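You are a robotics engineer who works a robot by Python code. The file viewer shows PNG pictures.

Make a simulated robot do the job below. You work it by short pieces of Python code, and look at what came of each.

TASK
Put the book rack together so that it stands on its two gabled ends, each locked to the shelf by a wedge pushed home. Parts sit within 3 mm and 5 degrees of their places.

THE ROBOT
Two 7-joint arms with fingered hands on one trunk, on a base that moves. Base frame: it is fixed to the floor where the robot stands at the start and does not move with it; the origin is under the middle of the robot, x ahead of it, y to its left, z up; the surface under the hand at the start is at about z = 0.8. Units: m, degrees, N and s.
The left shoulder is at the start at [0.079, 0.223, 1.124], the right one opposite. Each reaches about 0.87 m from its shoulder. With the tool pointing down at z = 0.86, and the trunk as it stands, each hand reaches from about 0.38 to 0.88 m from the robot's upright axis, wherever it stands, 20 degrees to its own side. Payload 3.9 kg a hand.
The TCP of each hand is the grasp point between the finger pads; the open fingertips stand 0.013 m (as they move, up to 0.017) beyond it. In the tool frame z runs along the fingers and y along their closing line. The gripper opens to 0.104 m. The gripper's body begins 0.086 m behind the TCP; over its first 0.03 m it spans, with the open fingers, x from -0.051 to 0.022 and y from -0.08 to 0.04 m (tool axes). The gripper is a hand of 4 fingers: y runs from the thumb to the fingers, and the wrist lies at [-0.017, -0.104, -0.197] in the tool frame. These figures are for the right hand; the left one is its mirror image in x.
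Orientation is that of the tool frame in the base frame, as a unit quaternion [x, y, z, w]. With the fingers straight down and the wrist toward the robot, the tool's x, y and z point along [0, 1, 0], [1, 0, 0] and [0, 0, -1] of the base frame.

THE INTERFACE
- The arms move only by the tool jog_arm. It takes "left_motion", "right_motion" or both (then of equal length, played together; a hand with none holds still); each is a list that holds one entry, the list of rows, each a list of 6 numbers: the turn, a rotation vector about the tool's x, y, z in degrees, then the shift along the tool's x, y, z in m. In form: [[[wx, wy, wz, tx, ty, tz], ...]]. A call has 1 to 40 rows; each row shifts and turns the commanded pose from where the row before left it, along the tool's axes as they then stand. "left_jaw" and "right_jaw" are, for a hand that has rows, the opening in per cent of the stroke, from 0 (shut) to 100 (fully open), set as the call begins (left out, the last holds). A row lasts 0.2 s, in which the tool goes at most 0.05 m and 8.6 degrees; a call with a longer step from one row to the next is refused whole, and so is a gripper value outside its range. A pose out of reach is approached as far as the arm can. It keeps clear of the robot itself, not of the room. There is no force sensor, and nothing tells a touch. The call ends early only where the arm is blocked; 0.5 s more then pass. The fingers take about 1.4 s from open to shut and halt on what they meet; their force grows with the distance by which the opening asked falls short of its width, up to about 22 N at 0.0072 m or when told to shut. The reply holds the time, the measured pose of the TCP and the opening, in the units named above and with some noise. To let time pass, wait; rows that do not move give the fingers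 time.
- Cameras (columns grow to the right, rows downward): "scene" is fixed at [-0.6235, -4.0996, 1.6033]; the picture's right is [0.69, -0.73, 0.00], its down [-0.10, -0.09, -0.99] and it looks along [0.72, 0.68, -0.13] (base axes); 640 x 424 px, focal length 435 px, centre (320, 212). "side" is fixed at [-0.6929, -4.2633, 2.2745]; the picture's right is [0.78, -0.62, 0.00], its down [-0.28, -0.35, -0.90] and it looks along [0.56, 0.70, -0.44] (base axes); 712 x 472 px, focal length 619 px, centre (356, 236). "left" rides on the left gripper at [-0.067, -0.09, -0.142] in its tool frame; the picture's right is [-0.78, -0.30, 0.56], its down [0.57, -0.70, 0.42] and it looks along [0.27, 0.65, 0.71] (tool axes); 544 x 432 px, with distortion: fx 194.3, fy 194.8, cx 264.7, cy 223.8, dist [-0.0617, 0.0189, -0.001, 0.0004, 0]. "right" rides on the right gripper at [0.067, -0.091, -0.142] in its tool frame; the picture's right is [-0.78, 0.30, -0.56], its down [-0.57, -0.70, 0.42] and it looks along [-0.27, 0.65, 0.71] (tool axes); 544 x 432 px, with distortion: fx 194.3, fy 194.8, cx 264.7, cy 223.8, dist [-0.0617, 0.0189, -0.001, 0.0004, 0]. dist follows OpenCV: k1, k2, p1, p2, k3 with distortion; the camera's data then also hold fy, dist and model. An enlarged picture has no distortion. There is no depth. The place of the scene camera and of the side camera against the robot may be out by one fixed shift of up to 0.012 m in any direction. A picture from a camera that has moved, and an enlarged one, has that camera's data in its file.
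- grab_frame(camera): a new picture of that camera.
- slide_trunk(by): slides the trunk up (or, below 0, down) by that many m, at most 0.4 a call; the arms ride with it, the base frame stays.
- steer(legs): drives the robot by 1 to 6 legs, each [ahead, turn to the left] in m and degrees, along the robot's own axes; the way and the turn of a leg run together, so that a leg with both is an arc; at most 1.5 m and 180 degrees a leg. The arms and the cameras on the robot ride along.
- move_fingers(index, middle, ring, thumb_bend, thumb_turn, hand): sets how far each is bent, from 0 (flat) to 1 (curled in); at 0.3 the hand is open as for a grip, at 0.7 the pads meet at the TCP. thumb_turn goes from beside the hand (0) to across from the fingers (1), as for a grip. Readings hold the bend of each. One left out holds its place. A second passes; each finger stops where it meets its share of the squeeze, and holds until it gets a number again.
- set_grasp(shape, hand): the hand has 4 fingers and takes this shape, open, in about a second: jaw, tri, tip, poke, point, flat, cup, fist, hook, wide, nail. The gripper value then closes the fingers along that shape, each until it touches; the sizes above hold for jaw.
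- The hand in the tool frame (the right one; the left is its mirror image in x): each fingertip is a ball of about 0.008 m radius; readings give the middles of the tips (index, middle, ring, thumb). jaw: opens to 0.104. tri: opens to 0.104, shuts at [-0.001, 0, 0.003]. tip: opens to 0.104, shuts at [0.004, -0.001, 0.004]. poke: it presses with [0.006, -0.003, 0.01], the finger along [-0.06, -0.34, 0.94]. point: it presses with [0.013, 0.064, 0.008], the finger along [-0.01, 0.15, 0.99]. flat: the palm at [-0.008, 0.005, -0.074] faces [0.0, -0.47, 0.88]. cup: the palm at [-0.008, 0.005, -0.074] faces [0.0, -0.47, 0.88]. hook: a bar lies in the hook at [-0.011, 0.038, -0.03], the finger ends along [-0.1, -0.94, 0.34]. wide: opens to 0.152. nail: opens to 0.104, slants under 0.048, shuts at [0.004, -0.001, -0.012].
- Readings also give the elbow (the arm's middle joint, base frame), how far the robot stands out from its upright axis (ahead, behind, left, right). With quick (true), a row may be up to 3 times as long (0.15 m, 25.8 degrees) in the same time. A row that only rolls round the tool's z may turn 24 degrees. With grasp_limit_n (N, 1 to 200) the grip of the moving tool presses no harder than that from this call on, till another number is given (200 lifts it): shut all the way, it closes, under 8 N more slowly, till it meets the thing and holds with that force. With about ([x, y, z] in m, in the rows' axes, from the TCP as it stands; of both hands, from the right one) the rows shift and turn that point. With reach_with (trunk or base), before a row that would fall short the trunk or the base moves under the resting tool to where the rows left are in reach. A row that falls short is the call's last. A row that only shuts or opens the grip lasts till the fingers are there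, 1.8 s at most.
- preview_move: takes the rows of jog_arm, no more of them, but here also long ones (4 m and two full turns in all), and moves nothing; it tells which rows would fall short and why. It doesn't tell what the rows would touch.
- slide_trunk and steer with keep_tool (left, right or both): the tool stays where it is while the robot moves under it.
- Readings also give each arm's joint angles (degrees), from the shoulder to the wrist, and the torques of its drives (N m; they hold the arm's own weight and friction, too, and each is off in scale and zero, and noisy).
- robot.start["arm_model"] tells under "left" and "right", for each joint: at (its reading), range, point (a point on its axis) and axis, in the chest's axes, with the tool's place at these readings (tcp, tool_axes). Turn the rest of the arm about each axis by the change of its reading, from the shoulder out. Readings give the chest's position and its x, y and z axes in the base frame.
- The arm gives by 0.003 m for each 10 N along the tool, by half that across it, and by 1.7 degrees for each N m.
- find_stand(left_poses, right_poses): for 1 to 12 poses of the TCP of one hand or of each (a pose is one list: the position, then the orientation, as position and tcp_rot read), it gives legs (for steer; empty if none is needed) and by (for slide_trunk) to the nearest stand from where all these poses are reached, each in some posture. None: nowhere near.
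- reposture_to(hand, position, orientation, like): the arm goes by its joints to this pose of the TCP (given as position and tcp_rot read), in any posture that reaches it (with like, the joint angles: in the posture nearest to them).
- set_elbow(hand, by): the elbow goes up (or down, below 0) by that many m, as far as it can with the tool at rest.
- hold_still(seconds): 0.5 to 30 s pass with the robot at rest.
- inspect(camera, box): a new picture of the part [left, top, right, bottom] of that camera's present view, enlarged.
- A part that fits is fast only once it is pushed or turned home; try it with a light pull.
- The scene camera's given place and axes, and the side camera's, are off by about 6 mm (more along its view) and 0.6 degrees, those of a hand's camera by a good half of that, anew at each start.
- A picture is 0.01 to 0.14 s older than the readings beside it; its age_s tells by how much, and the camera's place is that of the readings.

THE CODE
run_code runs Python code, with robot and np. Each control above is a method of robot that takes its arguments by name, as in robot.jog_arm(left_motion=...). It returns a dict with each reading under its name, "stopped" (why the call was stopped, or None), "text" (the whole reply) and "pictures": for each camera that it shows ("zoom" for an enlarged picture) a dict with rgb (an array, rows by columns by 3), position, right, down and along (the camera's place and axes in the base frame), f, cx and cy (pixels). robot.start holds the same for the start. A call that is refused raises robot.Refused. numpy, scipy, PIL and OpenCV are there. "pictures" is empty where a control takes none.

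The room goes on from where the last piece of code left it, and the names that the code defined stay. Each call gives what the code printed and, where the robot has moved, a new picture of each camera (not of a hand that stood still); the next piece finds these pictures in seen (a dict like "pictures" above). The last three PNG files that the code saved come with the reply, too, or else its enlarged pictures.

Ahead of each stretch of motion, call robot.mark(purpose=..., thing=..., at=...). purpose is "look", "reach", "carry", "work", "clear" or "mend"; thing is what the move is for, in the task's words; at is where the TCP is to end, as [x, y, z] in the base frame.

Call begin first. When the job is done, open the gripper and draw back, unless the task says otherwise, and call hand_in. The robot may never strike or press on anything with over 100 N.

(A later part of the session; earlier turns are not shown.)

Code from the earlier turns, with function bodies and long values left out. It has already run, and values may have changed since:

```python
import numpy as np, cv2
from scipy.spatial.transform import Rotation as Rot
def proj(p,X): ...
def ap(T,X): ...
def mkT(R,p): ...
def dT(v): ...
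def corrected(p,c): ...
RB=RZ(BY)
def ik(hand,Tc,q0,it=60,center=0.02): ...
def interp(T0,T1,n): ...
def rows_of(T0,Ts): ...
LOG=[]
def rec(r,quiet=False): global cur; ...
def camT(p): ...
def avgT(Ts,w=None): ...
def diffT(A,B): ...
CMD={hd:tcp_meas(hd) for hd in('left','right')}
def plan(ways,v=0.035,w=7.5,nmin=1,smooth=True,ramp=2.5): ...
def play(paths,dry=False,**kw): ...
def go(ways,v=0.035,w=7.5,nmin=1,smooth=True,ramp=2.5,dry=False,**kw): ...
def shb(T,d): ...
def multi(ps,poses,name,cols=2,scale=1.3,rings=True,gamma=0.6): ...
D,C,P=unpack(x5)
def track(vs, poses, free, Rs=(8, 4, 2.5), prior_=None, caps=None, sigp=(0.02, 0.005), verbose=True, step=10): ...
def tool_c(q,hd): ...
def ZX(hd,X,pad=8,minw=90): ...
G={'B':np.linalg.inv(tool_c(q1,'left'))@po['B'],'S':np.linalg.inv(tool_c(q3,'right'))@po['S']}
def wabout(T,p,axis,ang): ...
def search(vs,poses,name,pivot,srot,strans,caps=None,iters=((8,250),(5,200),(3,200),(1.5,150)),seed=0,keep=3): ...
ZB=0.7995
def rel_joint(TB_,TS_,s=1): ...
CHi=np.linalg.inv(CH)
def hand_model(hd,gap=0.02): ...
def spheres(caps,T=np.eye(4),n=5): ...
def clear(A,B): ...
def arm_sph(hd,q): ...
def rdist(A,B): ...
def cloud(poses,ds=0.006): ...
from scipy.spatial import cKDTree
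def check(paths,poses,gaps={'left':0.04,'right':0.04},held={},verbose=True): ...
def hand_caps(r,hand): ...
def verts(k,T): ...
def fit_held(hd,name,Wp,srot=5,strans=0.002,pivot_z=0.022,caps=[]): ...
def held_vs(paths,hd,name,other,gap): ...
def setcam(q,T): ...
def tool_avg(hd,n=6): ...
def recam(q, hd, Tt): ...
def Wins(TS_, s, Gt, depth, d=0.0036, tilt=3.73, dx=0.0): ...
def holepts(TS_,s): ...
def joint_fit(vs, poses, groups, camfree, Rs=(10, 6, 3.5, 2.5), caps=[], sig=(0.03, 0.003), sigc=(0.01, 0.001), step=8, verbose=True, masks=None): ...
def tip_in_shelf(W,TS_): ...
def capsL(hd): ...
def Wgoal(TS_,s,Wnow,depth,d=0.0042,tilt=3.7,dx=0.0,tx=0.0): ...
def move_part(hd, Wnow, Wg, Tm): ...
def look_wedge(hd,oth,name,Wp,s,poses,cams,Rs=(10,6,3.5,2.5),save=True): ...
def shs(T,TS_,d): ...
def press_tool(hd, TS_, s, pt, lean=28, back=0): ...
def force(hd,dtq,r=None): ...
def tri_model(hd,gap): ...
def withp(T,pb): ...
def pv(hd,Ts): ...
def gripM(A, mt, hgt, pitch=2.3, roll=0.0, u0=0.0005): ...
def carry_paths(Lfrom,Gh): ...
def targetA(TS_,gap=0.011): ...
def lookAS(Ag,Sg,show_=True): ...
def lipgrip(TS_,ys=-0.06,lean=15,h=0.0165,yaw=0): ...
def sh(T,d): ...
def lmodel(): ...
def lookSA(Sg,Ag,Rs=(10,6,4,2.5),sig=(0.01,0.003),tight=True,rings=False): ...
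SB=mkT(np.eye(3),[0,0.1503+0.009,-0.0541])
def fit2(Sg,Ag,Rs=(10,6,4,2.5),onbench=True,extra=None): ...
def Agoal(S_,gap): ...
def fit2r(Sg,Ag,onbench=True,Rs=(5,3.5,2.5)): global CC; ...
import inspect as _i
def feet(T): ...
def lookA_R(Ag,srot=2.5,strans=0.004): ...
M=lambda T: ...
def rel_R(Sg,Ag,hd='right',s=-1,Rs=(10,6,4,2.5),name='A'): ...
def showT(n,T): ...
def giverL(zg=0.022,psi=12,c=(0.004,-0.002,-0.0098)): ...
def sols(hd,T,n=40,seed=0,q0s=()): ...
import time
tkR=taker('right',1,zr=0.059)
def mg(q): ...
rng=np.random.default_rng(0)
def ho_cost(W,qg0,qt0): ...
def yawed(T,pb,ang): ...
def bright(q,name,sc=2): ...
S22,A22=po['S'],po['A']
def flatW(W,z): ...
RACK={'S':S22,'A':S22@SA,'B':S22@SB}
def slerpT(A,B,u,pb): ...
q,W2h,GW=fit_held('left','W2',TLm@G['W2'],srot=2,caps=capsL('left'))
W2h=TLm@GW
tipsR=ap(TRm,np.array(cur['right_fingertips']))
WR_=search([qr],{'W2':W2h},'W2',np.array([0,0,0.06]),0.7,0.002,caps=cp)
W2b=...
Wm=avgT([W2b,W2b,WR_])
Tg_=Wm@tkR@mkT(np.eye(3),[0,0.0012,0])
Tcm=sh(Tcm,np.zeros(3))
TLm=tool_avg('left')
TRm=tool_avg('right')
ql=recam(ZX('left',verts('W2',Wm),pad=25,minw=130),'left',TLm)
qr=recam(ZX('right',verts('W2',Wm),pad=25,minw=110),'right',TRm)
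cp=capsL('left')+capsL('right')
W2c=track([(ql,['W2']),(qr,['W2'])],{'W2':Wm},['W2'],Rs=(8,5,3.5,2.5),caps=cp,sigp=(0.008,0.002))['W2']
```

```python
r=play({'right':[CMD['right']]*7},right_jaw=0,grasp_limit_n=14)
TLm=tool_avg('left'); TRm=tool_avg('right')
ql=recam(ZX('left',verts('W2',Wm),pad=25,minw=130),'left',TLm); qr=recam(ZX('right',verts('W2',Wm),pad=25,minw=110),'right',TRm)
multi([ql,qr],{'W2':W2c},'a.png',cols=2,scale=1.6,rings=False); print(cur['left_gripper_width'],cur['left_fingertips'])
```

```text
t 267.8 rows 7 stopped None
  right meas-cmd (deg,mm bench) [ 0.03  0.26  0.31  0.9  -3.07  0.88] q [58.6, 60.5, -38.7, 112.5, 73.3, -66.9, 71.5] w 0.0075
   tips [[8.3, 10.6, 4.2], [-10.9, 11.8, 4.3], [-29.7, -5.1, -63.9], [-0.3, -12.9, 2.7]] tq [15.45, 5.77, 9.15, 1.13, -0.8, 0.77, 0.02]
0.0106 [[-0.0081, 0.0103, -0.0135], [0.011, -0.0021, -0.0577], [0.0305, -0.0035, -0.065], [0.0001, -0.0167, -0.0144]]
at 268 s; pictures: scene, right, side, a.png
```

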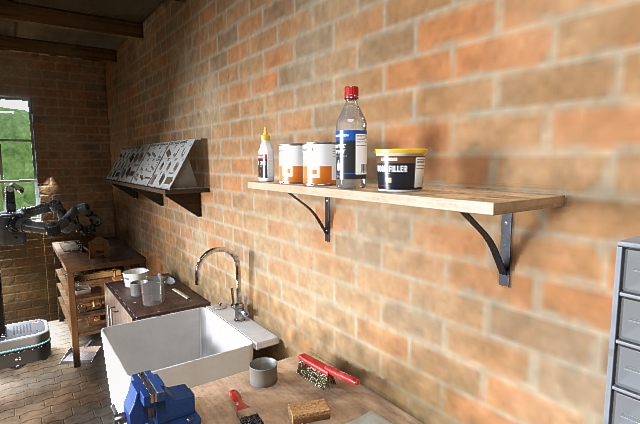

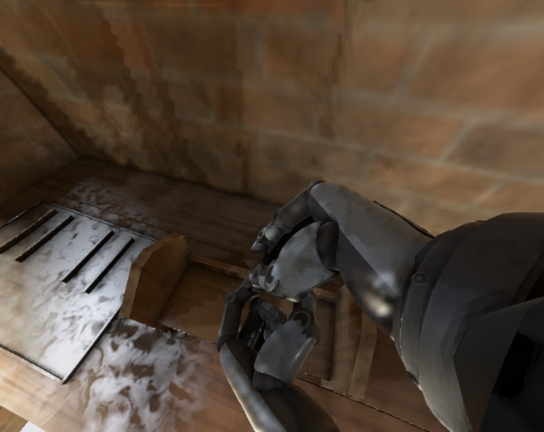

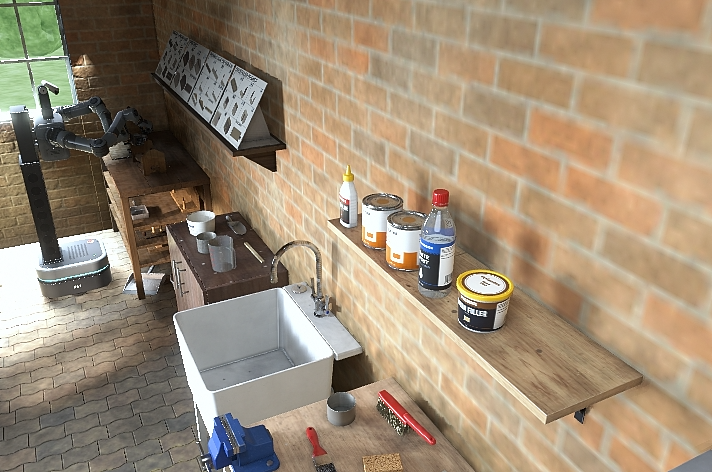

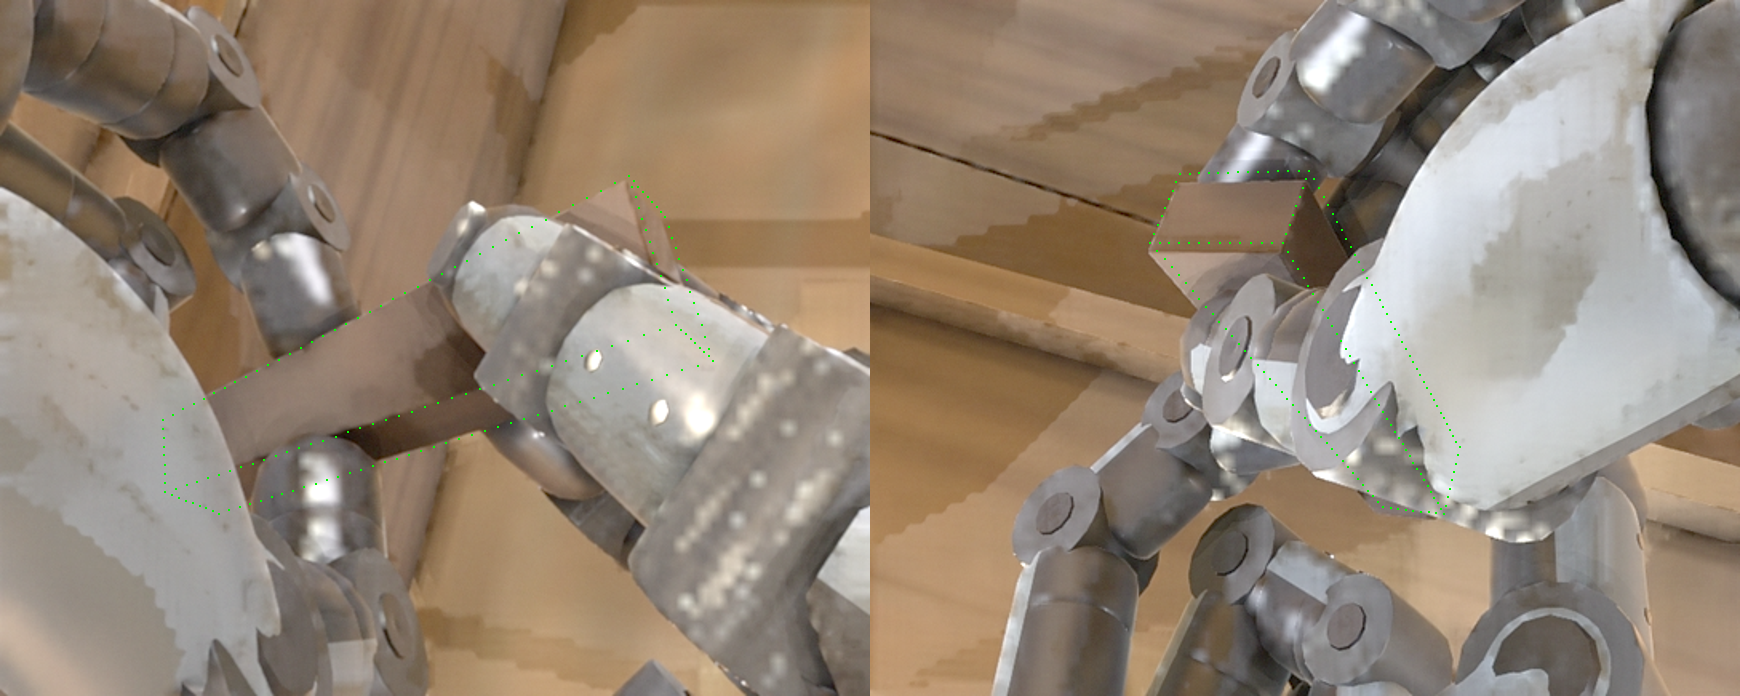

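```python
GR=np.linalg.inv(TRm)@W2c@mkT(np.eye(3),[0,-0.001,0]); G['W2']=GR
TinsR,WinsR=Wins(S22,-1,GR,-0.014,d=0.013)
Tins2,_=Wins(S22,-1,GR,0.022,d=0.002,tilt=8.5)
ptp=np.array([0,-0.1795,0.009+0.031]); TprR=press_tool('right',S22,-1,ptp); showT('ins',TinsR); showT('ins2',Tins2); showT('press',TprR)
qi,_,_=ik('right',CHi@TinsR,list(cur['right_joint angles'])); qi2,_,_=ik('right',CHi@Tins2,list(qi)); qpr,e,_=ik('right',CHi@TprR,list(qi2)); print(np.round(qi),np.round(qi2),np.round(qpr),e)
def cat(*S): return (np.concatenate([s[0] for s in S]),np.concatenate([s[1] for s in S]))
RS=cat(*[spheres(tri_model('right',0.02),T) for T in(TinsR,Tins2,TprR)],*[arm_sph('right',q_) for q_ in(qi,qi2,qpr)])
tree=cKDTree(cloud(RACK)); gL=corrected(robot.grab_frame(camera='left')['pictures']['left'],C['left']); Cl=np.linalg.inv(tool_c(gL,'left'))@camT(gL)
tgt=ap(S22,[[0,-0.177,0.009],[0,-0.177,0.05],[0,-0.2,0.0]]); HLn=hand_model('left',0.03); qLn=np.array(cur['left_joint angles'])
def look_cost(T,q0):
    q_,e,_=ik('left',CHi@T,list(q0),it=16)
    if e>1.5e-3: return 1e4,q_,None
    Tc=T@Cl; uv=proj(setcam(gL,Tc),tgt); pc=ap(np.linalg.inv(S22),[Tc[:3,3]])[0]; d=pc-np.array([0,-0.177,0.009]); dist=np.linalg.norm(d)
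    H=spheres(HLn,T); a=arm_sph('left',q_); ck=min((tree.query(X[0])[0]-X[1]).min() for X in(H,a)); cl=clear(cat(H,a),RS)[0]; low=min((X[0][:,2]-X[1]).min() for X in(H,a))-ZB
    el=np.degrees(np.arcsin(d[2]/dist)); az=np.degrees(np.arctan2(-d[1],-d[0]))
    c=rdist(T,CMD['left'])+300*np.linalg.norm(T[:3,3]-CMD['left'][:3,3])+400*dist-4*min(mg(q_),20)+4000*(max(0,0.04-ck)+max(0,0.04-cl)+max(0,0.04-low))
    c+=np.sum(np.maximum(0,305-uv[:,0])+np.maximum(0,uv[:,0]-440)+np.maximum(0,80-uv[:,1])+np.maximum(0,uv[:,1]-370))+6*max(0,5-az)+3*max(0,az-20)+3*max(0,el-38)+3*max(0,20-el)
    return c,q_,dict(ck=ck,cl=cl,low=low,dist=dist,el=el,az=az,u=uv[0,0],v=uv[0,1])
res=[]
for k in range(4):
    T=withp(wabout(wabout(CMD['left'],CMD['left'][:3,3],RB[:,1],35+10*k),CMD['left'][:3,3],[0,0,1],-15*k),[0.58,-0.14,0.93]); c,q_,inf=look_cost(T,qLn); t0=time.time()
    while time.time()-t0<15:
        Tn_=T@dT(np.r_[rng.normal(0,0.07,3),rng.normal(0,0.01,3)]); cn,qn,infn=look_cost(Tn_,q_ if c<1e4 else qLn)
        if cn<c: T,c,q_,inf=Tn_,cn,qn,infn
    res.append((c,T)); showT('c %.0f turn %.0f'%(c,rdist(T,CMD['left'])),T); print('    ',np.round(q_),{k_:round(float(v),3) for k_,v in (inf or {}).items()})
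```

```text
ins p [ 734.4 -213.3  937. ] x [-0.01  0.44  0.9 ] y [ 1.    0.07 -0.02] z [-0.07  0.9  -0.44]
ins2 p [ 734.  -207.3  900.2] x [-0.01  0.36  0.93] y [ 1.    0.07 -0.02] z [-0.07  0.93 -0.36]
press p [ 731.8 -207.4  900.8] x [-0.07  0.85  0.52] y [ 0.95 -0.1   0.3 ] z [ 0.31  0.52 -0.8 ]
[ 19.  50.  -3.  95. 100. -57.  26.] [ 17.  38.   3.  91.  96. -62.  21.] [  8.  45. -10. 116.  41. -46.  44.] 6.155170605446559e-16
c 178 turn 65 p [ 595.7 -157.9  924. ] x [-0.61  0.27 -0.74] y [0.33 0.94 0.08] z [ 0.72 -0.2  -0.66]
     [ 128.   -5. -110.   97.   82.  -90. -151.] {'ck': 0.049, 'cl': 0.042, 'low': 0.094, 'dist': 0.302, 'el': 40.288, 'az': 4.994, 'u': 349.061, 'v': 269.363}
c 180 turn 59 p [ 586.6 -172.1  893.1] x [-0.67  0.12 -0.74] y [ 0.29  0.95 -0.11] z [ 0.69 -0.29 -0.67]
     [ 122.   -5. -108.   96.   79.  -86. -143.] {'ck': 0.05, 'cl': 0.041, 'low': 0.052, 'dist': 0.29, 'el': 38.701, 'az': 3.272, 'u': 357.059, 'v': 243.575}
c 183 turn 60 p [ 569.6 -180.5  904. ] x [-0.76  0.05 -0.65] y [ 0.22  0.96 -0.18] z [ 0.61 -0.28 -0.74]
     [ 123.   -3. -103.   94.   86.  -87. -147.] {'ck': 0.065, 'cl': 0.041, 'low': 0.061, 'dist': 0.3, 'el': 42.478, 'az': 4.998, 'u': 368.267, 'v': 233.943}
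c 182 turn 66 p [ 591.1 -143.6  925.2] x [-0.66  0.25 -0.71] y [0.28 0.96 0.09] z [ 0.7  -0.14 -0.7 ]
     [ 128.   -4. -108.   97.   86.  -92. -152.] {'ck': 0.058, 'cl': 0.043, 'low': 0.096, 'dist': 0.299, 'el': 41.606, 'az': 3.933, 'u': 367.71, 'v': 278.14}
at 268 s; pictures: none, as the robot has not moved
```

```python
TLv=res[0][1]; Lnow=CMD['left']; Rnow=CMD['right']
La=Lnow@mkT(np.eye(3),[0,0,-0.045]); Lm=slerpT(Lnow,TLv,0.4,[0.625,-0.085,0.985])
Rc=sh(TinsR,Rnow[:3,3]-TRm[:3,3])
Rw=[slerpT(Rnow,Rc,0.25,[0.73,-0.11,1.085]),slerpT(Rnow,Rc,0.7,[0.735,-0.215,1.075]),shb(Rc,[0,-0.022,0.06]),Rc]
pl=plan({'left':[La,Lm,TLv]},v=0.028,w=7)['left']; pr=[Rnow]*4+plan({'right':Rw},v=0.026,w=6)['right']; n=max(len(pl),len(pr))
pth={'left':pl+[pl[-1]]*(n-len(pl)),'right':pr+[pr[-1]]*(n-len(pr))}
_hm=hand_model
check(pth,RACK,gaps={'left':0.03,'right':0.012},held={'right':'W2'}); print(held_vs(pth,'right','W2','left',0.03))
print(robot.preview_move(**{hd+'_motion':[rows_of(CMD[hd],pth[hd])] for hd in pth})['text'][:700])
```

```text
L hand, arm, low [held, low] | R hand, arm, low [held, low] | between (mm)
[[ 81 146 144 114 206 225 101 202  11]
 [ 83 157 146 114 206 225 101 202  17]
 [ 84 176 148 114 206 225 101 202  24]
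 [ 84 190 147 114 206 225 101 202  41]
 [ 80 199 140 112 208 227  99 204  57]
 [ 75 205 133 107 212 235  91 212  76]
 [ 72 210 126 101 220 243  79 222  98]
 [ 71 213 120  93 223 241  66 226 102]
 [ 62 216 114  85 224 238  54 225 102]
 [ 55 218 109  83 230 235  47 223 101]
 [ 52 219 103  82 237 230  45 220  99]
 [ 53 219  98  84 245 221  46 215  98]
 [ 51 218  95  68 236 204  35 194  97]
 [ 49 217  94  51 224 188  32 169  97]
 [ 49 217  94  38 214 163  32 143  96]
 [ 49 217  94  26 201 138  29 118  96]
 [ 49 217  94  16 184 113  20  94  94]
 [ 49 217  94   8 173 100  12  80  94]
 [ 49 217  94   5 169  96  10  76  93]]
end q {'left': array([ 116.,   -2., -104.,   96.,   71., -100., -153.]), 'right': array([ 22.,  60., -13.,  95., 111., -49.,  24.])}
[  4.   4.  20.  38.  53.  69.  86. 102. 117. 131. 144. 154. 147. 138. 133. 131. 126. 122. 121.]
every row is in reach
left fingertips at the last pose, as now bent (base frame): [[0.557, -0.261, 0.939], [0.51, -0.249, 0.954], [0.494, -0.241, 0.944], [0.539, -0.28, 0.932]]
right fingertips at the last pose, as now bent (base frame): [[0.693, -0.344, 0.941], [0.693, -0.352, 0.924], [0.668, -0.419, 0.937], [0.67, -0.345, 0.935]]
at 268 s; pictures: scene, side
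```

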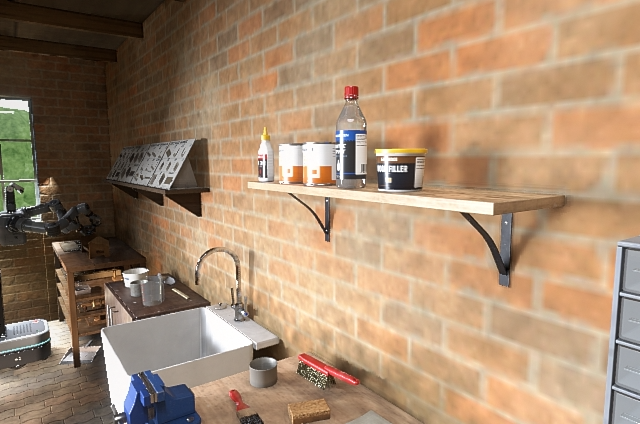

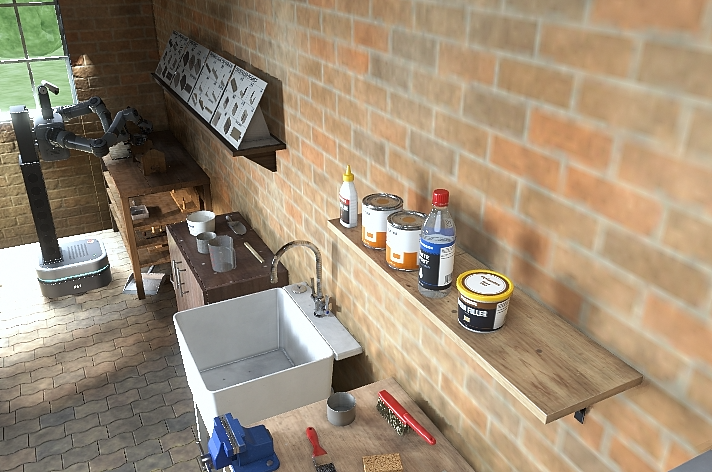

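```python
Rc=shs(Rc,S22,[0,-0.003,0]); Rw[-1]=Rc
pr=[Rnow]*4+plan({'right':Rw},v=0.026,w=6)['right']; n=max(len(pl),len(pr)); pth={'left':pl+[pl[-1]]*(n-len(pl)),'right':pr+[pr[-1]]*(n-len(pr))}
robot.mark(purpose='clear',thing='second wedge (left hand lets go)',at=Lnow[:3,3].tolist())
r=play({'left':[Lnow]},left_jaw=31,grasp_limit_n=200)
if cur['left_gripper_width']>0.024:
    robot.mark(purpose='carry',thing='second wedge (to its hole in the tenon)',at=Rc[:3,3].tolist())
    r=play(pth)
```

```text
t 269.2 rows 1 stopped None
  left meas-cmd (deg,mm bench) [-0.15 -0.12 -0.01  1.47 -2.05 -0.22] q [110.7, 11.4, -104.8, 88.2, 62.8, -98.8, -106.1] w 0.0318
   tips [[-8.6, 23.4, -10.8], [10.5, -2.8, -47.0], [30.1, -7.0, -54.5], [0.7, -25.4, -13.7]] tq [16.52, 8.98, 4.62, -1.95, -1.06, -0.5, -0.03]
t 273.3 rows 19 stopped None
  left meas-cmd (deg,mm bench) [-0.04 -0.04  0.17  1.54 -2.31  0.08] q [111.3, -1.9, -102.6, 94.7, 66.7, -104.0, -154.7] w 0.0318
   tips [[-8.6, 23.4, -10.8], [10.3, -2.6, -46.4], [29.8, -6.7, -53.4], [0.7, -25.4, -13.7]] tq [13.39, 9.19, 4.81, -1.05, -1.03, -0.62, 0.02]
  right meas-cmd (deg,mm bench) [-0.06  0.31  0.11  0.49 -1.7   0.62] q [21.7, 59.0, -12.0, 93.7, 111.0, -50.0, 22.6] w 0.0074
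   tips [[8.3, 10.6, 4.2], [-11.2, 9.4, 3.3], [-29.7, -5.1, -63.9], [-0.3, -12.9, 2.7]] tq [13.0, 11.44, 8.38, 4.6, 0.13, 0.71, 0.06]
at 273 s; pictures: scene, right, left, side
```

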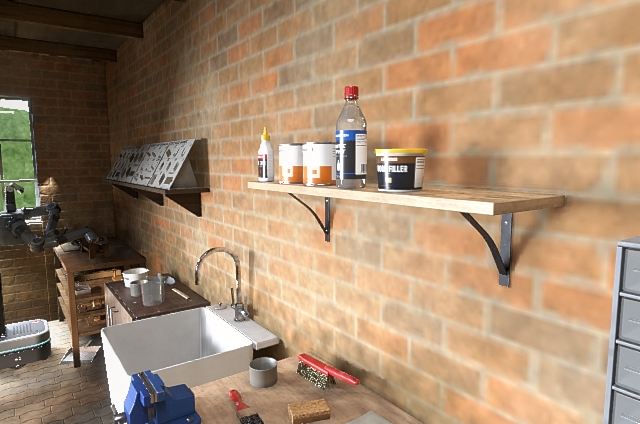

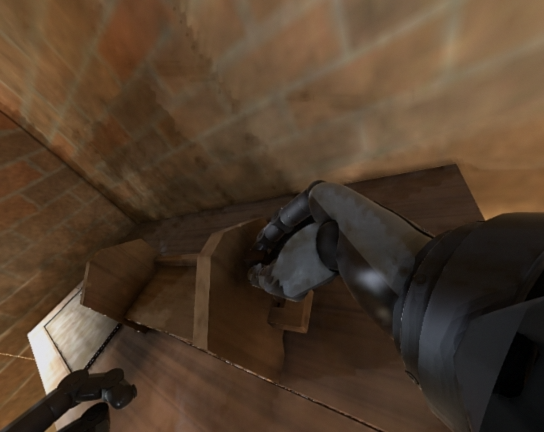

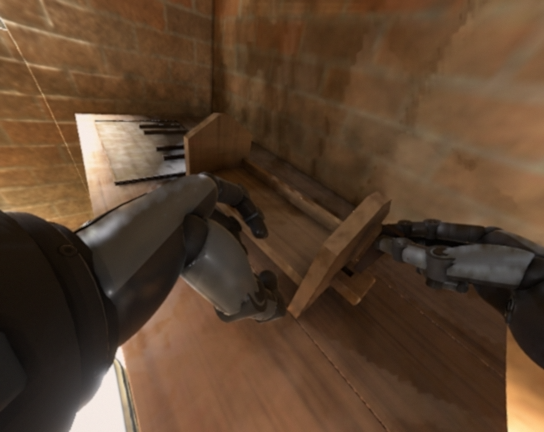

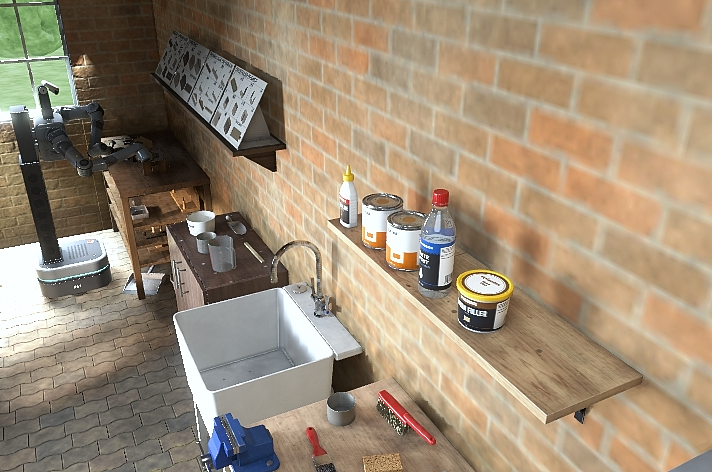

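```python
Tm={h_:tool_avg(h_) for h_ in('left','right')}; cp=hand_caps(cur,'left')+hand_caps(cur,'right')
RK={'S':S22,'A':S22@mkT(np.eye(3),[0,-0.1602,-0.05405]),'B':S22@SB}; Wp=Tm['right']@GR
XA=np.r_[verts('A',RK['A']),ap(S22,[[x,y,0.009] for x in(-0.065,0.065) for y in(-0.212,-0.05)])]
qs0={h_:recam(ZX(h_,XA,pad=10),h_,Tm[h_]) for h_ in Tm}; cams={}
for h_ in Tm:
    Af=search([qs0[h_]],RK,'A',np.array([0,0,0.08]),0.4,0.002,caps=cp)
    Mv=RK['A']@np.linalg.inv(Af); cams[h_]=np.linalg.inv(camT(qs0[h_]))@Mv@camT(qs0[h_])
vs=[(setcam(qs0[h_],camT(qs0[h_])@cams[h_]),['S','A','B'],h_) for h_ in('left','right')]
po,qs=joint_fit(vs,{**RK,'W2':Wp},[['A']],['left','right'],Rs=(8,5,3.5,2.5),caps=cp,sig=(0.005,0.001),sigc=(0.008,0.003))
for j,h_ in enumerate(('left','right')): cams[h_]=np.linalg.inv(camT(qs0[h_]))@camT(qs[j])
rel_joint(po['A'],po['S'],-1); RK['A']=po['A']
multi(qs,po,'a.png',cols=2,scale=1.6,rings=False)
```

```text
search A [92.9, 92.3, 92.1] of 145 [ 0.  -0.1 -0.1 -1.3 -1.4 -1.8]
search A [84.8, 84.6, 84.5] of 142 [-0.1 -0.1  0.  -2.2  0.4 -0.6]
  view 0 S n 163 inl 140;  view 0 A n 153 inl 152;  view 1 S n 107 inl 94;  view 1 A n 139 inl 123;  view 1 B n 21 inl 14;
[[ 0.19 -0.09  0.15 -0.08 -0.06  0.15]
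 [ 0.32 -0.25 -0.05  1.74  1.47  0.74]
 [ 0.11 -0.18 -0.18  0.9  -0.51 -0.67]]
tenon tip in end frame (mm) [  0.03 -51.57  54.07] shoulder [ 0.18 10.43 53.86] rel yaw/tilt/roll [-0.15 -0.19  0.09]
at 273 s; pictures: a.png
```

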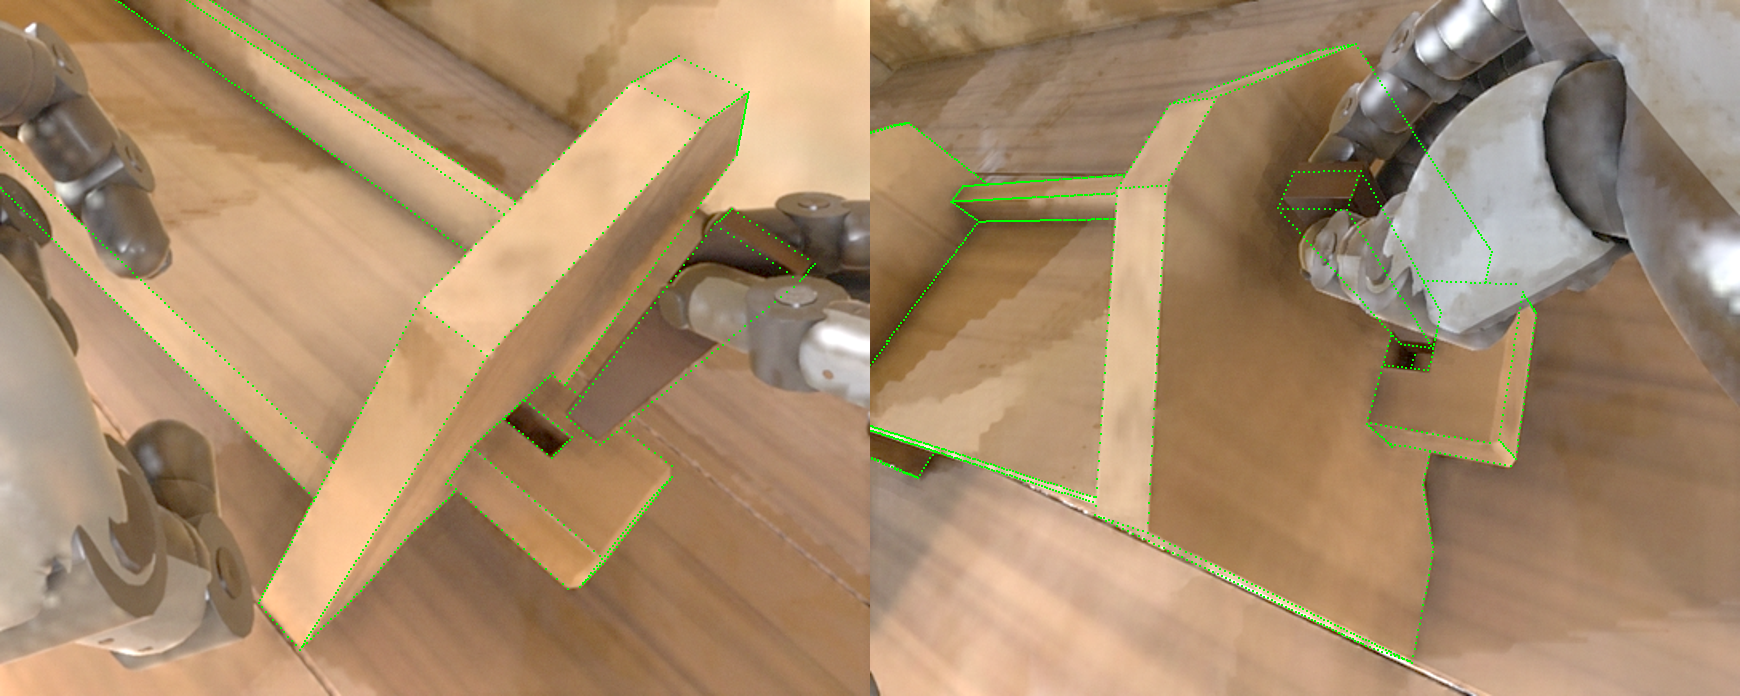

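```python
RKs={'S':RK['S'],'A':RK['A']}
vv=[setcam(q_,camT(q_)@cams[h_]) for h_ in('left','right') for q_ in [recam(ZX(h_,np.r_[verts('W2',Wp),holepts(S22,-1)],pad=12,minw=100),h_,Tm[h_])]]
Ws=search(vv,{**RKs,'W2':Wp},'W2',np.array([0,0,0.059]),1.2,0.002,caps=capsL('right')); tip_in_shelf(Ws,S22)
Wn,Tm,qs=look_wedge('right','left','W2',Ws,-1,RKs,cams,Rs=(6,3.5,2.5))
```

```text
search W2 [32.2, 31.6, 31.0] of 67 [-0.6  0.3 -0.2 -0.4  1.8 -0.4]
tip centre (shelf mm) x 1.90  y-shoulder 37.24  above top 13.57 | axis [ 1.  -4.1] twist -0.1
  view 0 S n 107 inl 95;  view 0 A n 153 inl 143;  view 0 W2 n 52 inl 50;  view 1 S n 124 inl 88;  view 1 A n 92 inl 80;  view 1 W2 n 54 inl 51;  view 2 S n 66 inl 55;  view 2 A n 28 inl 24;  view 2 W2 n 38 inl 28;  view 3 S n 90 inl 71;  view 3 A n 22 inl 22;
[[-1.28  0.18 -0.27 -0.48 -0.42  0.03]
 [ 0.03 -0.   -0.09 -0.19  0.22 -0.51]
 [ 0.21  0.23 -0.29 -1.29  1.15  0.06]]
tip centre (shelf mm) x 1.48  y-shoulder 36.76  above top 13.65 | axis [ 2.2 -4.3] twist -0.4
at 273 s; pictures: a.png, b.png
```

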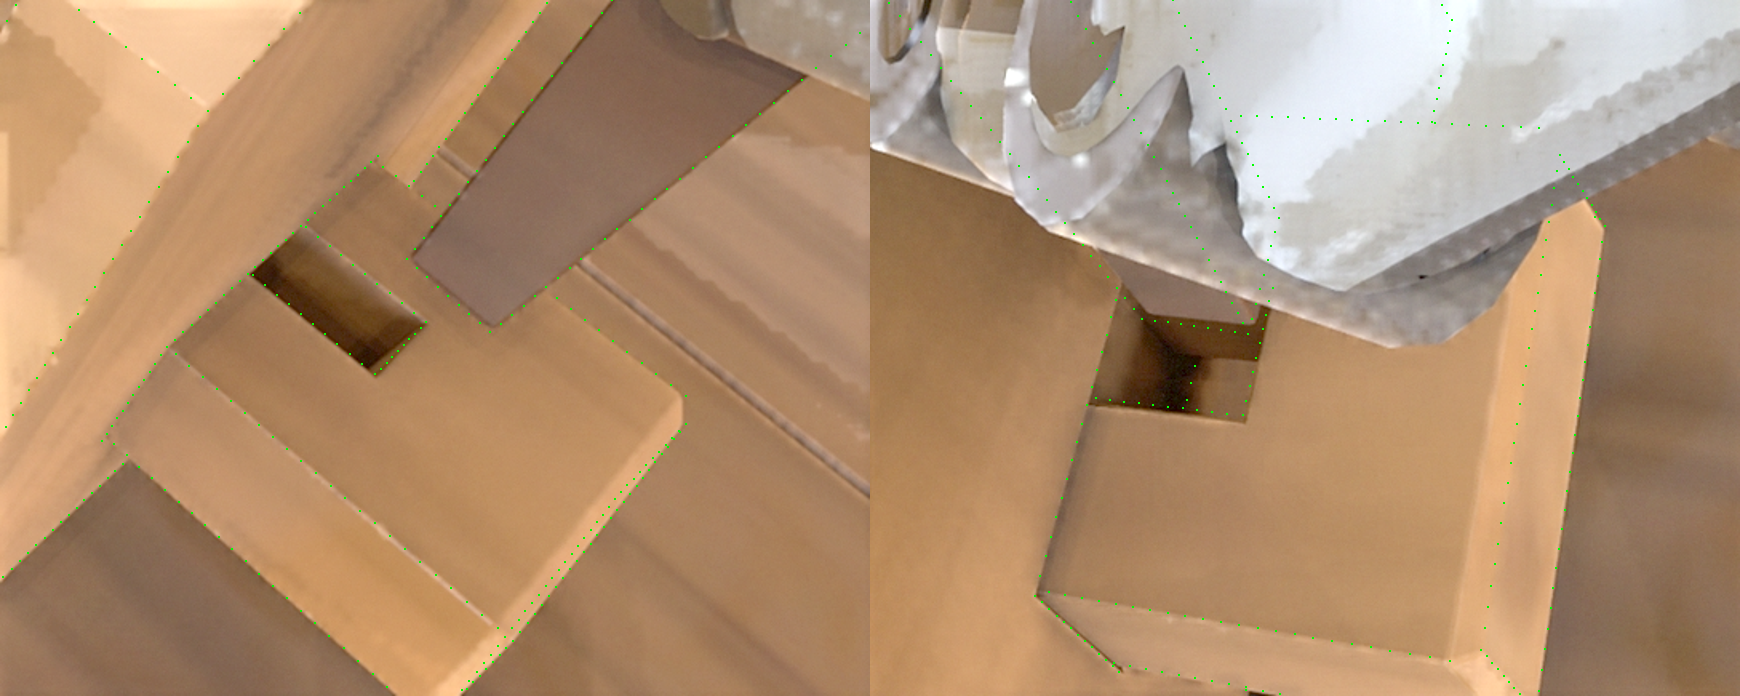

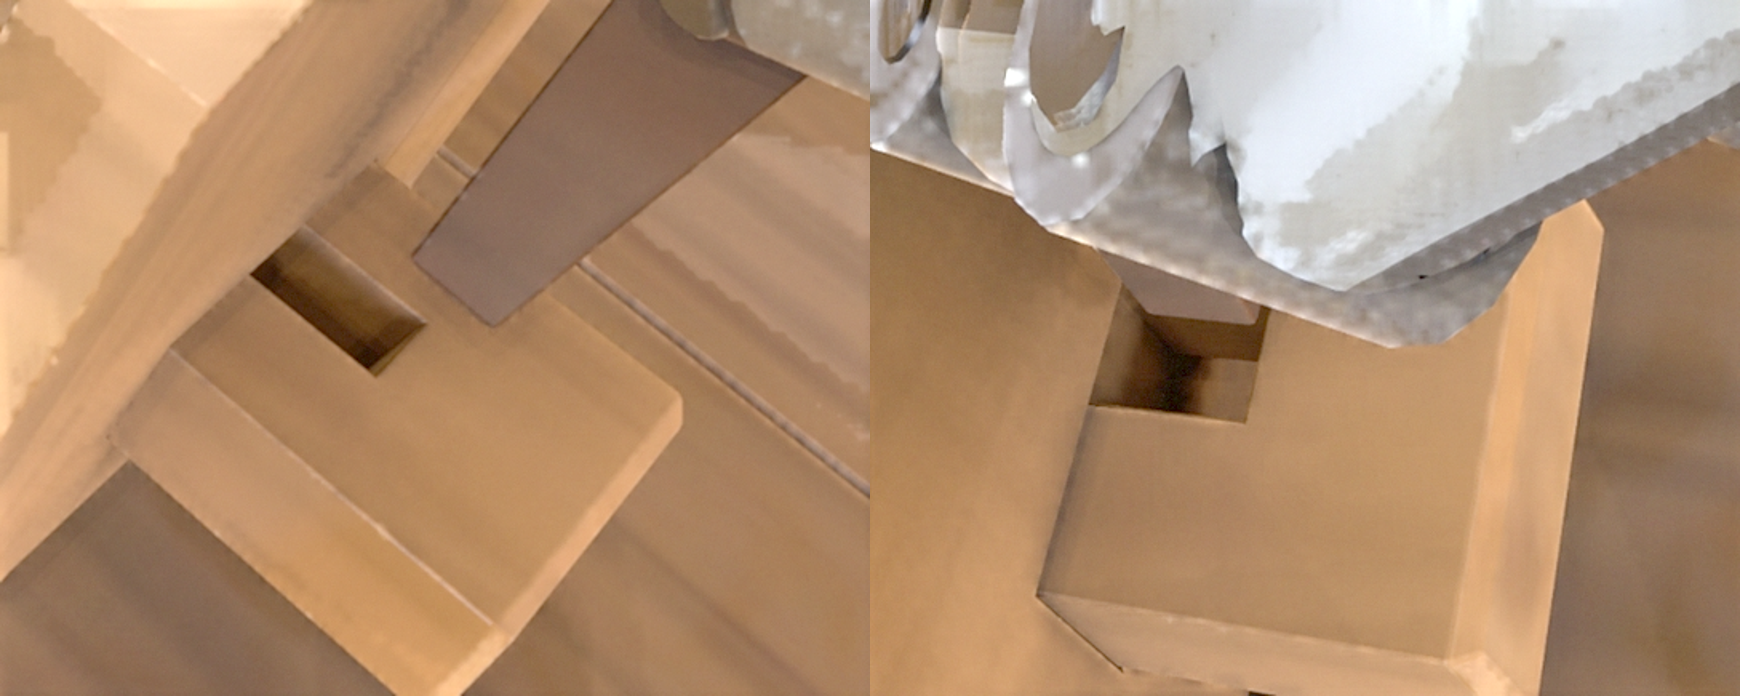

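```python
def ray(q,uv):
    d=q['along']+q['right']*(uv[0]-q['cx'])/q['f']+q['down']*(uv[1]-q['cy'])/q['f']; return np.array(q['position']),d/np.linalg.norm(d)
def tri2(qa,ua,qb,ub):
    (p,d),(p2,d2)=ray(qa,ua),ray(qb,ub); t=np.linalg.lstsq(np.c_[d,-d2],p2-p,rcond=None)[0]; a,b=p+t[0]*d,p2+t[1]*d2; return (a+b)/2,np.linalg.norm(a-b)
def px(u,v,col): return np.array([(u-870*col+0.5)/1.6-0.5,(v+0.5)/1.6-0.5])
def inS(p): c=ap(np.linalg.inv(S22),[p])[0]; return np.round([c[0]*1e3,(-c[1]-0.15)*1e3,(c[2]-0.009)*1e3],2)
print(qs[1]['rgb'].shape, proj(qs[1],[ray(qs[1],[100,100])[0]+0.2*ray(qs[1],[100,100])[1]]))
for n,a,b in[('hole front outer',(377,377),(1246,423)),('hole front at A',(250,273),(1089,405)),('tip front inner',(412,259),(1146,316)),('tip front outer',(492,326),(1256,324))]:
    p,e=tri2(qs[1],px(*a,0),qs[3],px(*b,1)); print(n,inS(p),'miss %.2f'%(e*1e3))
print('model tip corners',[inS(p) for p in ap(Wn,[[x,y,0] for x in(-0.00545,0.00545) for y in(-0.0058,0.0058)])])
print('cams in shelf',inS(qs[1]['position']),inS(qs[3]['position']))
```

```text
(435, 544, 3) [[100. 100.]]
hole front outer [-6.98 36.4   0.15] miss 0.38
hole front at A [-7.26 19.32  0.57] miss 0.21
tip front inner [-3.92 31.61 14.47] miss 0.14
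tip front outer [-2.81 41.92 12.8 ] miss 0.61
model tip corners [array([-4.28, 31.31, 14.28]), array([ 7.31, 31.35, 13.82]), array([-4.35, 42.18, 13.47]), array([ 7.24, 42.22, 13.01])]
cams in shelf [-226.66   50.49  196.39] [-86.16 147.29 201.5 ]
at 273 s; pictures: none, as the robot has not moved
```

```python
p,e=tri2(qs[1],px(168,346,0),qs[3],px(1043,592,1)); print('tenon front top edge at A',inS(p),e)
Wn2=wabout(shs(Wn,S22,[0.0014,0,0]),shs(Wn,S22,[0.0014,0,0])[:3,3],S22[:3,1],-1.1); tip_in_shelf(Wn2,S22)
Wg=Wgoal(S22,-1,Wn2,-0.003,d=0.0058,tilt=3.73+2.5); tip_in_shelf(Wg,S22)
T1=move_part('right',Wn2,Wg,None); print(np.round(diffT(CMD['right'],T1),2))
GRn=np.linalg.inv(Tm['right'])@Wn2
XA=cloud({'A':RK['A']},0.002); H=spheres(tri_model('right',0.0075),Wg@np.linalg.inv(GRn)); print('hand to A',(cKDTree(XA).query(H[0])[0]-H[1]).min())
tqR0=np.array(cur['right_joint torques'])
robot.mark(purpose='carry',thing='second wedge (over its hole)',at=T1[:3,3].tolist())
r=go({'right':[T1]},v=0.004,w=1.5,nmin=4)
Wp=tool_avg('right')@GRn; tip_in_shelf(Wp,S22)
Wn,Tm,qs=look_wedge('right','left','W2',Wp,-1,RKs,cams,Rs=(8,5,3.5,2.5))
```

```text
tenon front top edge at A [-24.66  19.23  -0.39] 0.00045851555328013443
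tip centre (shelf mm) x 2.88  y-shoulder 36.76  above top 13.65 | axis [ 1.1 -4.3] twist -0.3
tip centre (shelf mm) x 0.00  y-shoulder 28.84  above top 3.00 | axis [-0.  -6.2] twist -0.0
[  2.03  -1.04   0.19  -4.42   5.63 -10.9 ]
hand to A 0.002988933421145628
t 275.0 rows 6 stopped None
  right meas-cmd (deg,mm bench) [-0.16 -0.06 -0.01  1.71 -1.49  0.02] q [19.5, 56.8, -11.0, 93.9, 112.0, -48.7, 19.7] w 0.0074
   tips [[8.3, 10.6, 4.2], [-11.2, 9.4, 3.3], [-29.7, -5.1, -63.9], [-0.3, -12.9, 2.7]] tq [13.52, 10.33, 8.32, 3.92, 0.07, 0.57, -0.03]
tip centre (shelf mm) x 1.40  y-shoulder 28.97  above top 2.23 | axis [-0.3 -6. ] twist -0.1
  view 0 S n 95 inl 81;  view 0 A n 138 inl 130;  view 0 W2 n 53 inl 49;  view 1 S n 114 inl 103;  view 1 A n 69 inl 59;  view 1 W2 n 53 inl 44;  view 2 S n 62 inl 60;  view 2 A n 16 inl 12;  view 2 W2 n 39 inl 30;  view 3 S n 85 inl 72;  view 3 A n 20 inl 18;
[[-0.96 -0.11  0.34 -0.07 -1.69  0.57]
 [ 0.04  0.07  0.02 -0.29  0.04 -0.01]
 [ 0.12  0.16 -0.08 -1.13  0.35 -0.77]]
tip centre (shelf mm) x -0.29  y-shoulder 28.96  above top 2.79 | axis [ 0.6 -5.9] twist 0.2
at 275 s; pictures: scene, right, side, a.png, b.png
```

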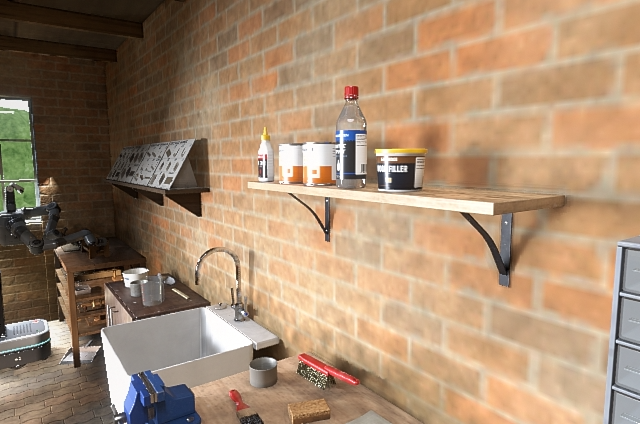

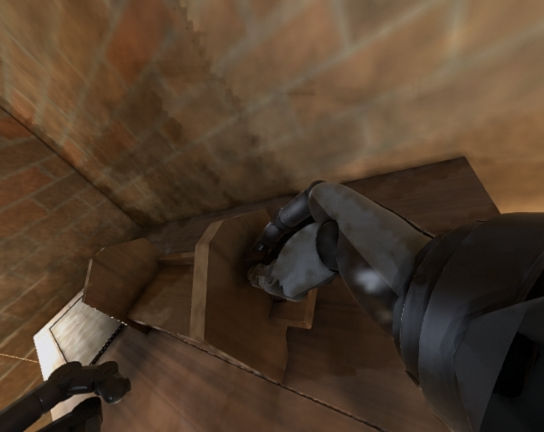

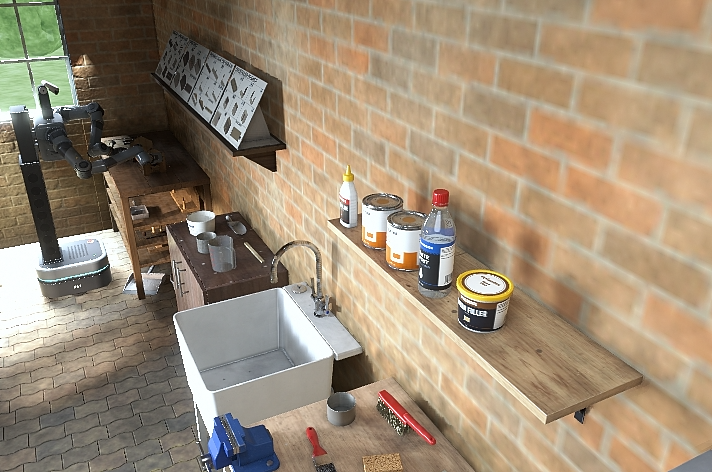

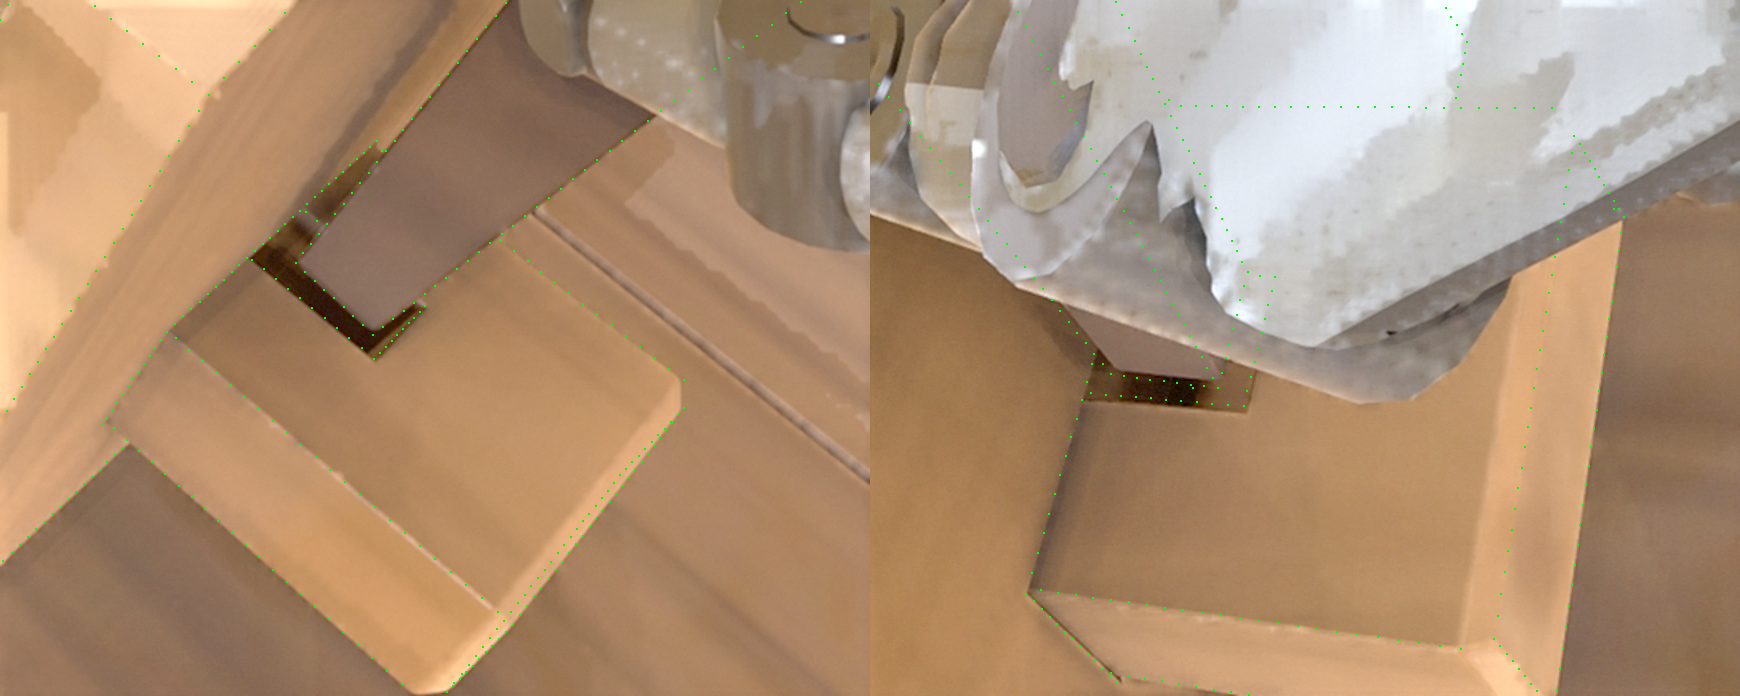

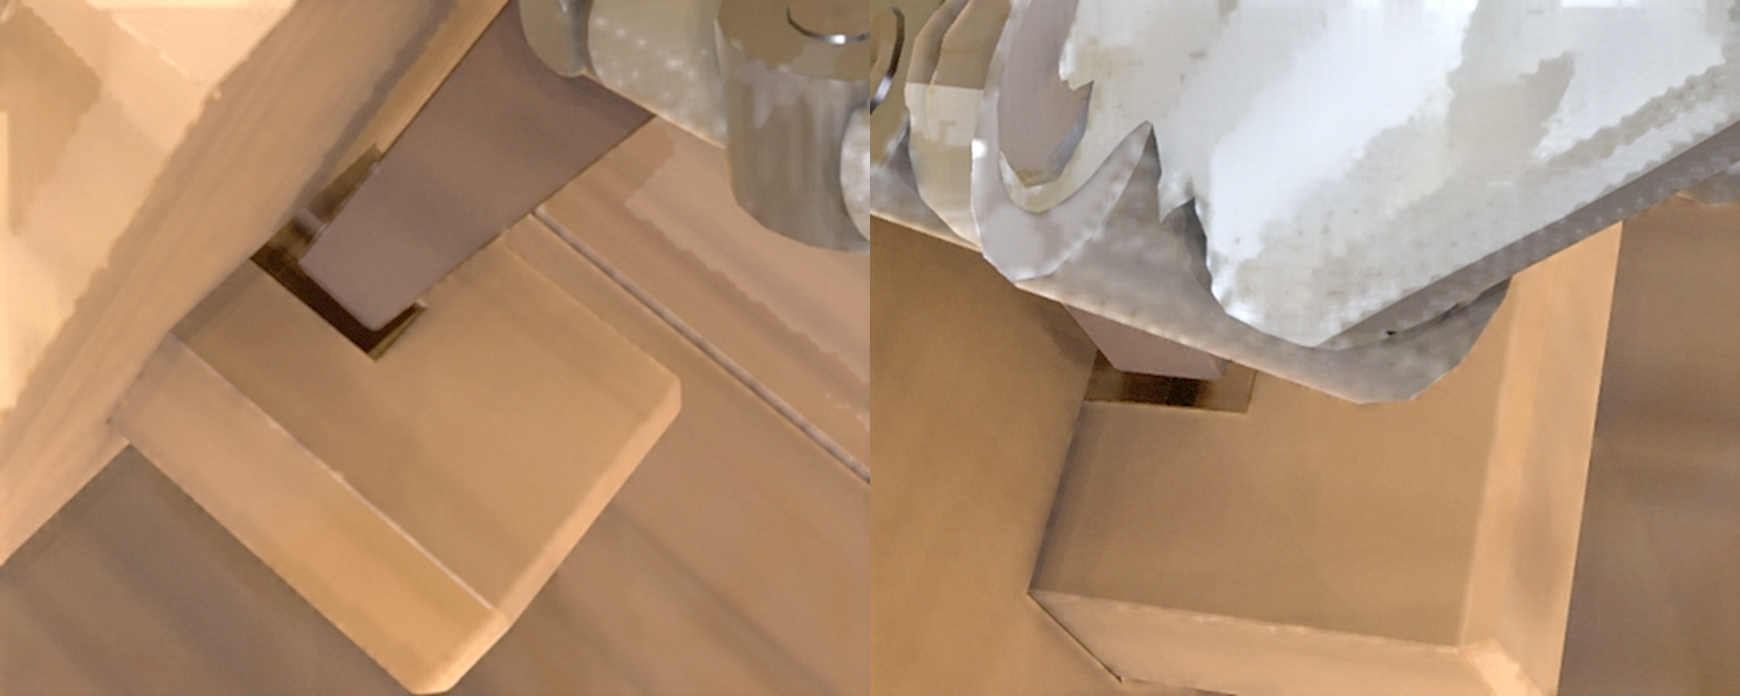

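```python
for n,a,b in[('hole front outer',(375,361),(1248,413)),('hole front at A',(249,258),(1084,401)),('tip front inner',(297,263),(1112,368)),('tip front outer',(372,333),(1222,379))]:
    p,e=tri2(qs[1],px(*a,0),qs[3],px(*b,1)); print(n,inS(p),'miss %.2f'%(e*1e3))
def onplane(q,uv,z=0.009):
    p,d=ray(q,uv); Si=np.linalg.inv(S22); p=ap(Si,[p])[0]; d=Si[:3,:3]@d; c=p+d*(z-p[2])/d[2]; return np.round([c[0]*1e3,(-c[1]-0.15)*1e3],2)
print('L on top plane: front outer',onplane(qs[1],px(375,361,0)),'rear outer',onplane(qs[1],px(428,307,0)),'front A',onplane(qs[1],px(249,258,0)),'rear A',onplane(qs[1],px(303,209,0)),'tenon front',onplane(qs[1],px(170,331,0)),onplane(qs[1],px(495,610,0)),'tenon rear',onplane(qs[1],px(678,378,0)))
print('R on top plane',onplane(qs[3],px(1248,413,1)),onplane(qs[3],px(1084,401,1)),'tenon front',onplane(qs[3],px(1034,590,1)),onplane(qs[3],px(1458,648,1)))
```

```text
hole front outer [-6.74 36.27 -0.22] miss 0.39
hole front at A [-7.33 19.32  0.49] miss 0.20
tip front inner [-5.4  23.4   3.16] miss 0.35
tip front outer [-4.69 33.96  1.29] miss 0.19
L on top plane: front outer [-6.76 36.15] rear outer [ 6.5  36.15] front A [-6.67 19.17] rear A [ 6.42 19.12] tenon front [-24.7   19.33] [-25.07  60.2 ] tenon rear [24.39 59.88]
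R on top plane [-7.   36.59] [-7.19 19.09] tenon front [-24.94  19.62] [-24.87  60.29]
at 275 s; pictures: none, as the robot has not moved
```

```python
Wn2=shs(Wn,S22,[0.0010,0,0]); GRn=np.linalg.inv(Tm['right'])@Wn2
Wg1=Wgoal(S22,-1,Wn2,0.0,d=0.0053,tilt=3.73+2.7,tx=0.3); Wg2=Wgoal(S22,-1,Wn2,0.006,d=0.0045,tilt=3.73+3.2,tx=0.3)
Ts=[move_part('right',Wn2,W_,None) for W_ in(Wg1,Wg2)]; tqR0=np.array(cur['right_joint torques'])
robot.mark(purpose='work',thing='second wedge (into its hole)',at=Ts[-1][:3,3].tolist())
r=go({'right':Ts},v=0.003,w=1.5,nmin=4); print('F',force('right',np.array(cur['right_joint torques'])-tqR0))
Wp=tool_avg('right')@GRn; tip_in_shelf(Wp,S22)
Wn,Tm,qs=look_wedge('right','left','W2',Wp,-1,RKs,cams,Rs=(8,5,3.5,2.5))
```

```text
t 276.3 rows 6 stopped None
  right meas-cmd (deg,mm bench) [-0.    0.06  0.18  1.21 -3.1   1.03] q [18.6, 55.5, -10.4, 93.0, 112.8, -48.9, 17.9] w 0.0067
   tips [[8.3, 10.6, 4.2], [-11.2, 9.4, 3.3], [-29.7, -5.1, -63.9], [-0.3, -12.9, 2.7]] tq [12.42, 10.31, 8.03, 5.16, 0.25, 0.53, 0.09]
F [-1.4  0.6  0. ]
tip centre (shelf mm) x -0.90  y-shoulder 28.14  above top -5.16 | axis [ 0.4 -7.1] twist 0.2
  view 0 S n 80 inl 75;  view 0 A n 139 inl 124;  view 0 W2 n 57 inl 50;  view 1 S n 108 inl 88;  view 1 A n 69 inl 56;  view 1 W2 n 50 inl 41;  view 2 S n 58 inl 53;  view 2 A n 15 inl 12;  view 2 W2 n 42 inl 36;  view 3 S n 68 inl 57;  view 3 A n 20 inl 17;  view 3 W2 n 3 inl 3;
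[[-1.5  -0.85  0.69  0.69 -2.28 -0.18]
 [-0.11 -0.06  0.09  0.38 -0.65  0.1 ]
 [-0.05  0.12 -0.18 -0.41 -0.38  0.15]]
tip centre (shelf mm) x -3.17  y-shoulder 28.81  above top -5.41 | axis [ 1.9 -6.3] twist 0.9
at 276 s; pictures: scene, right, side, a.png, b.png
```

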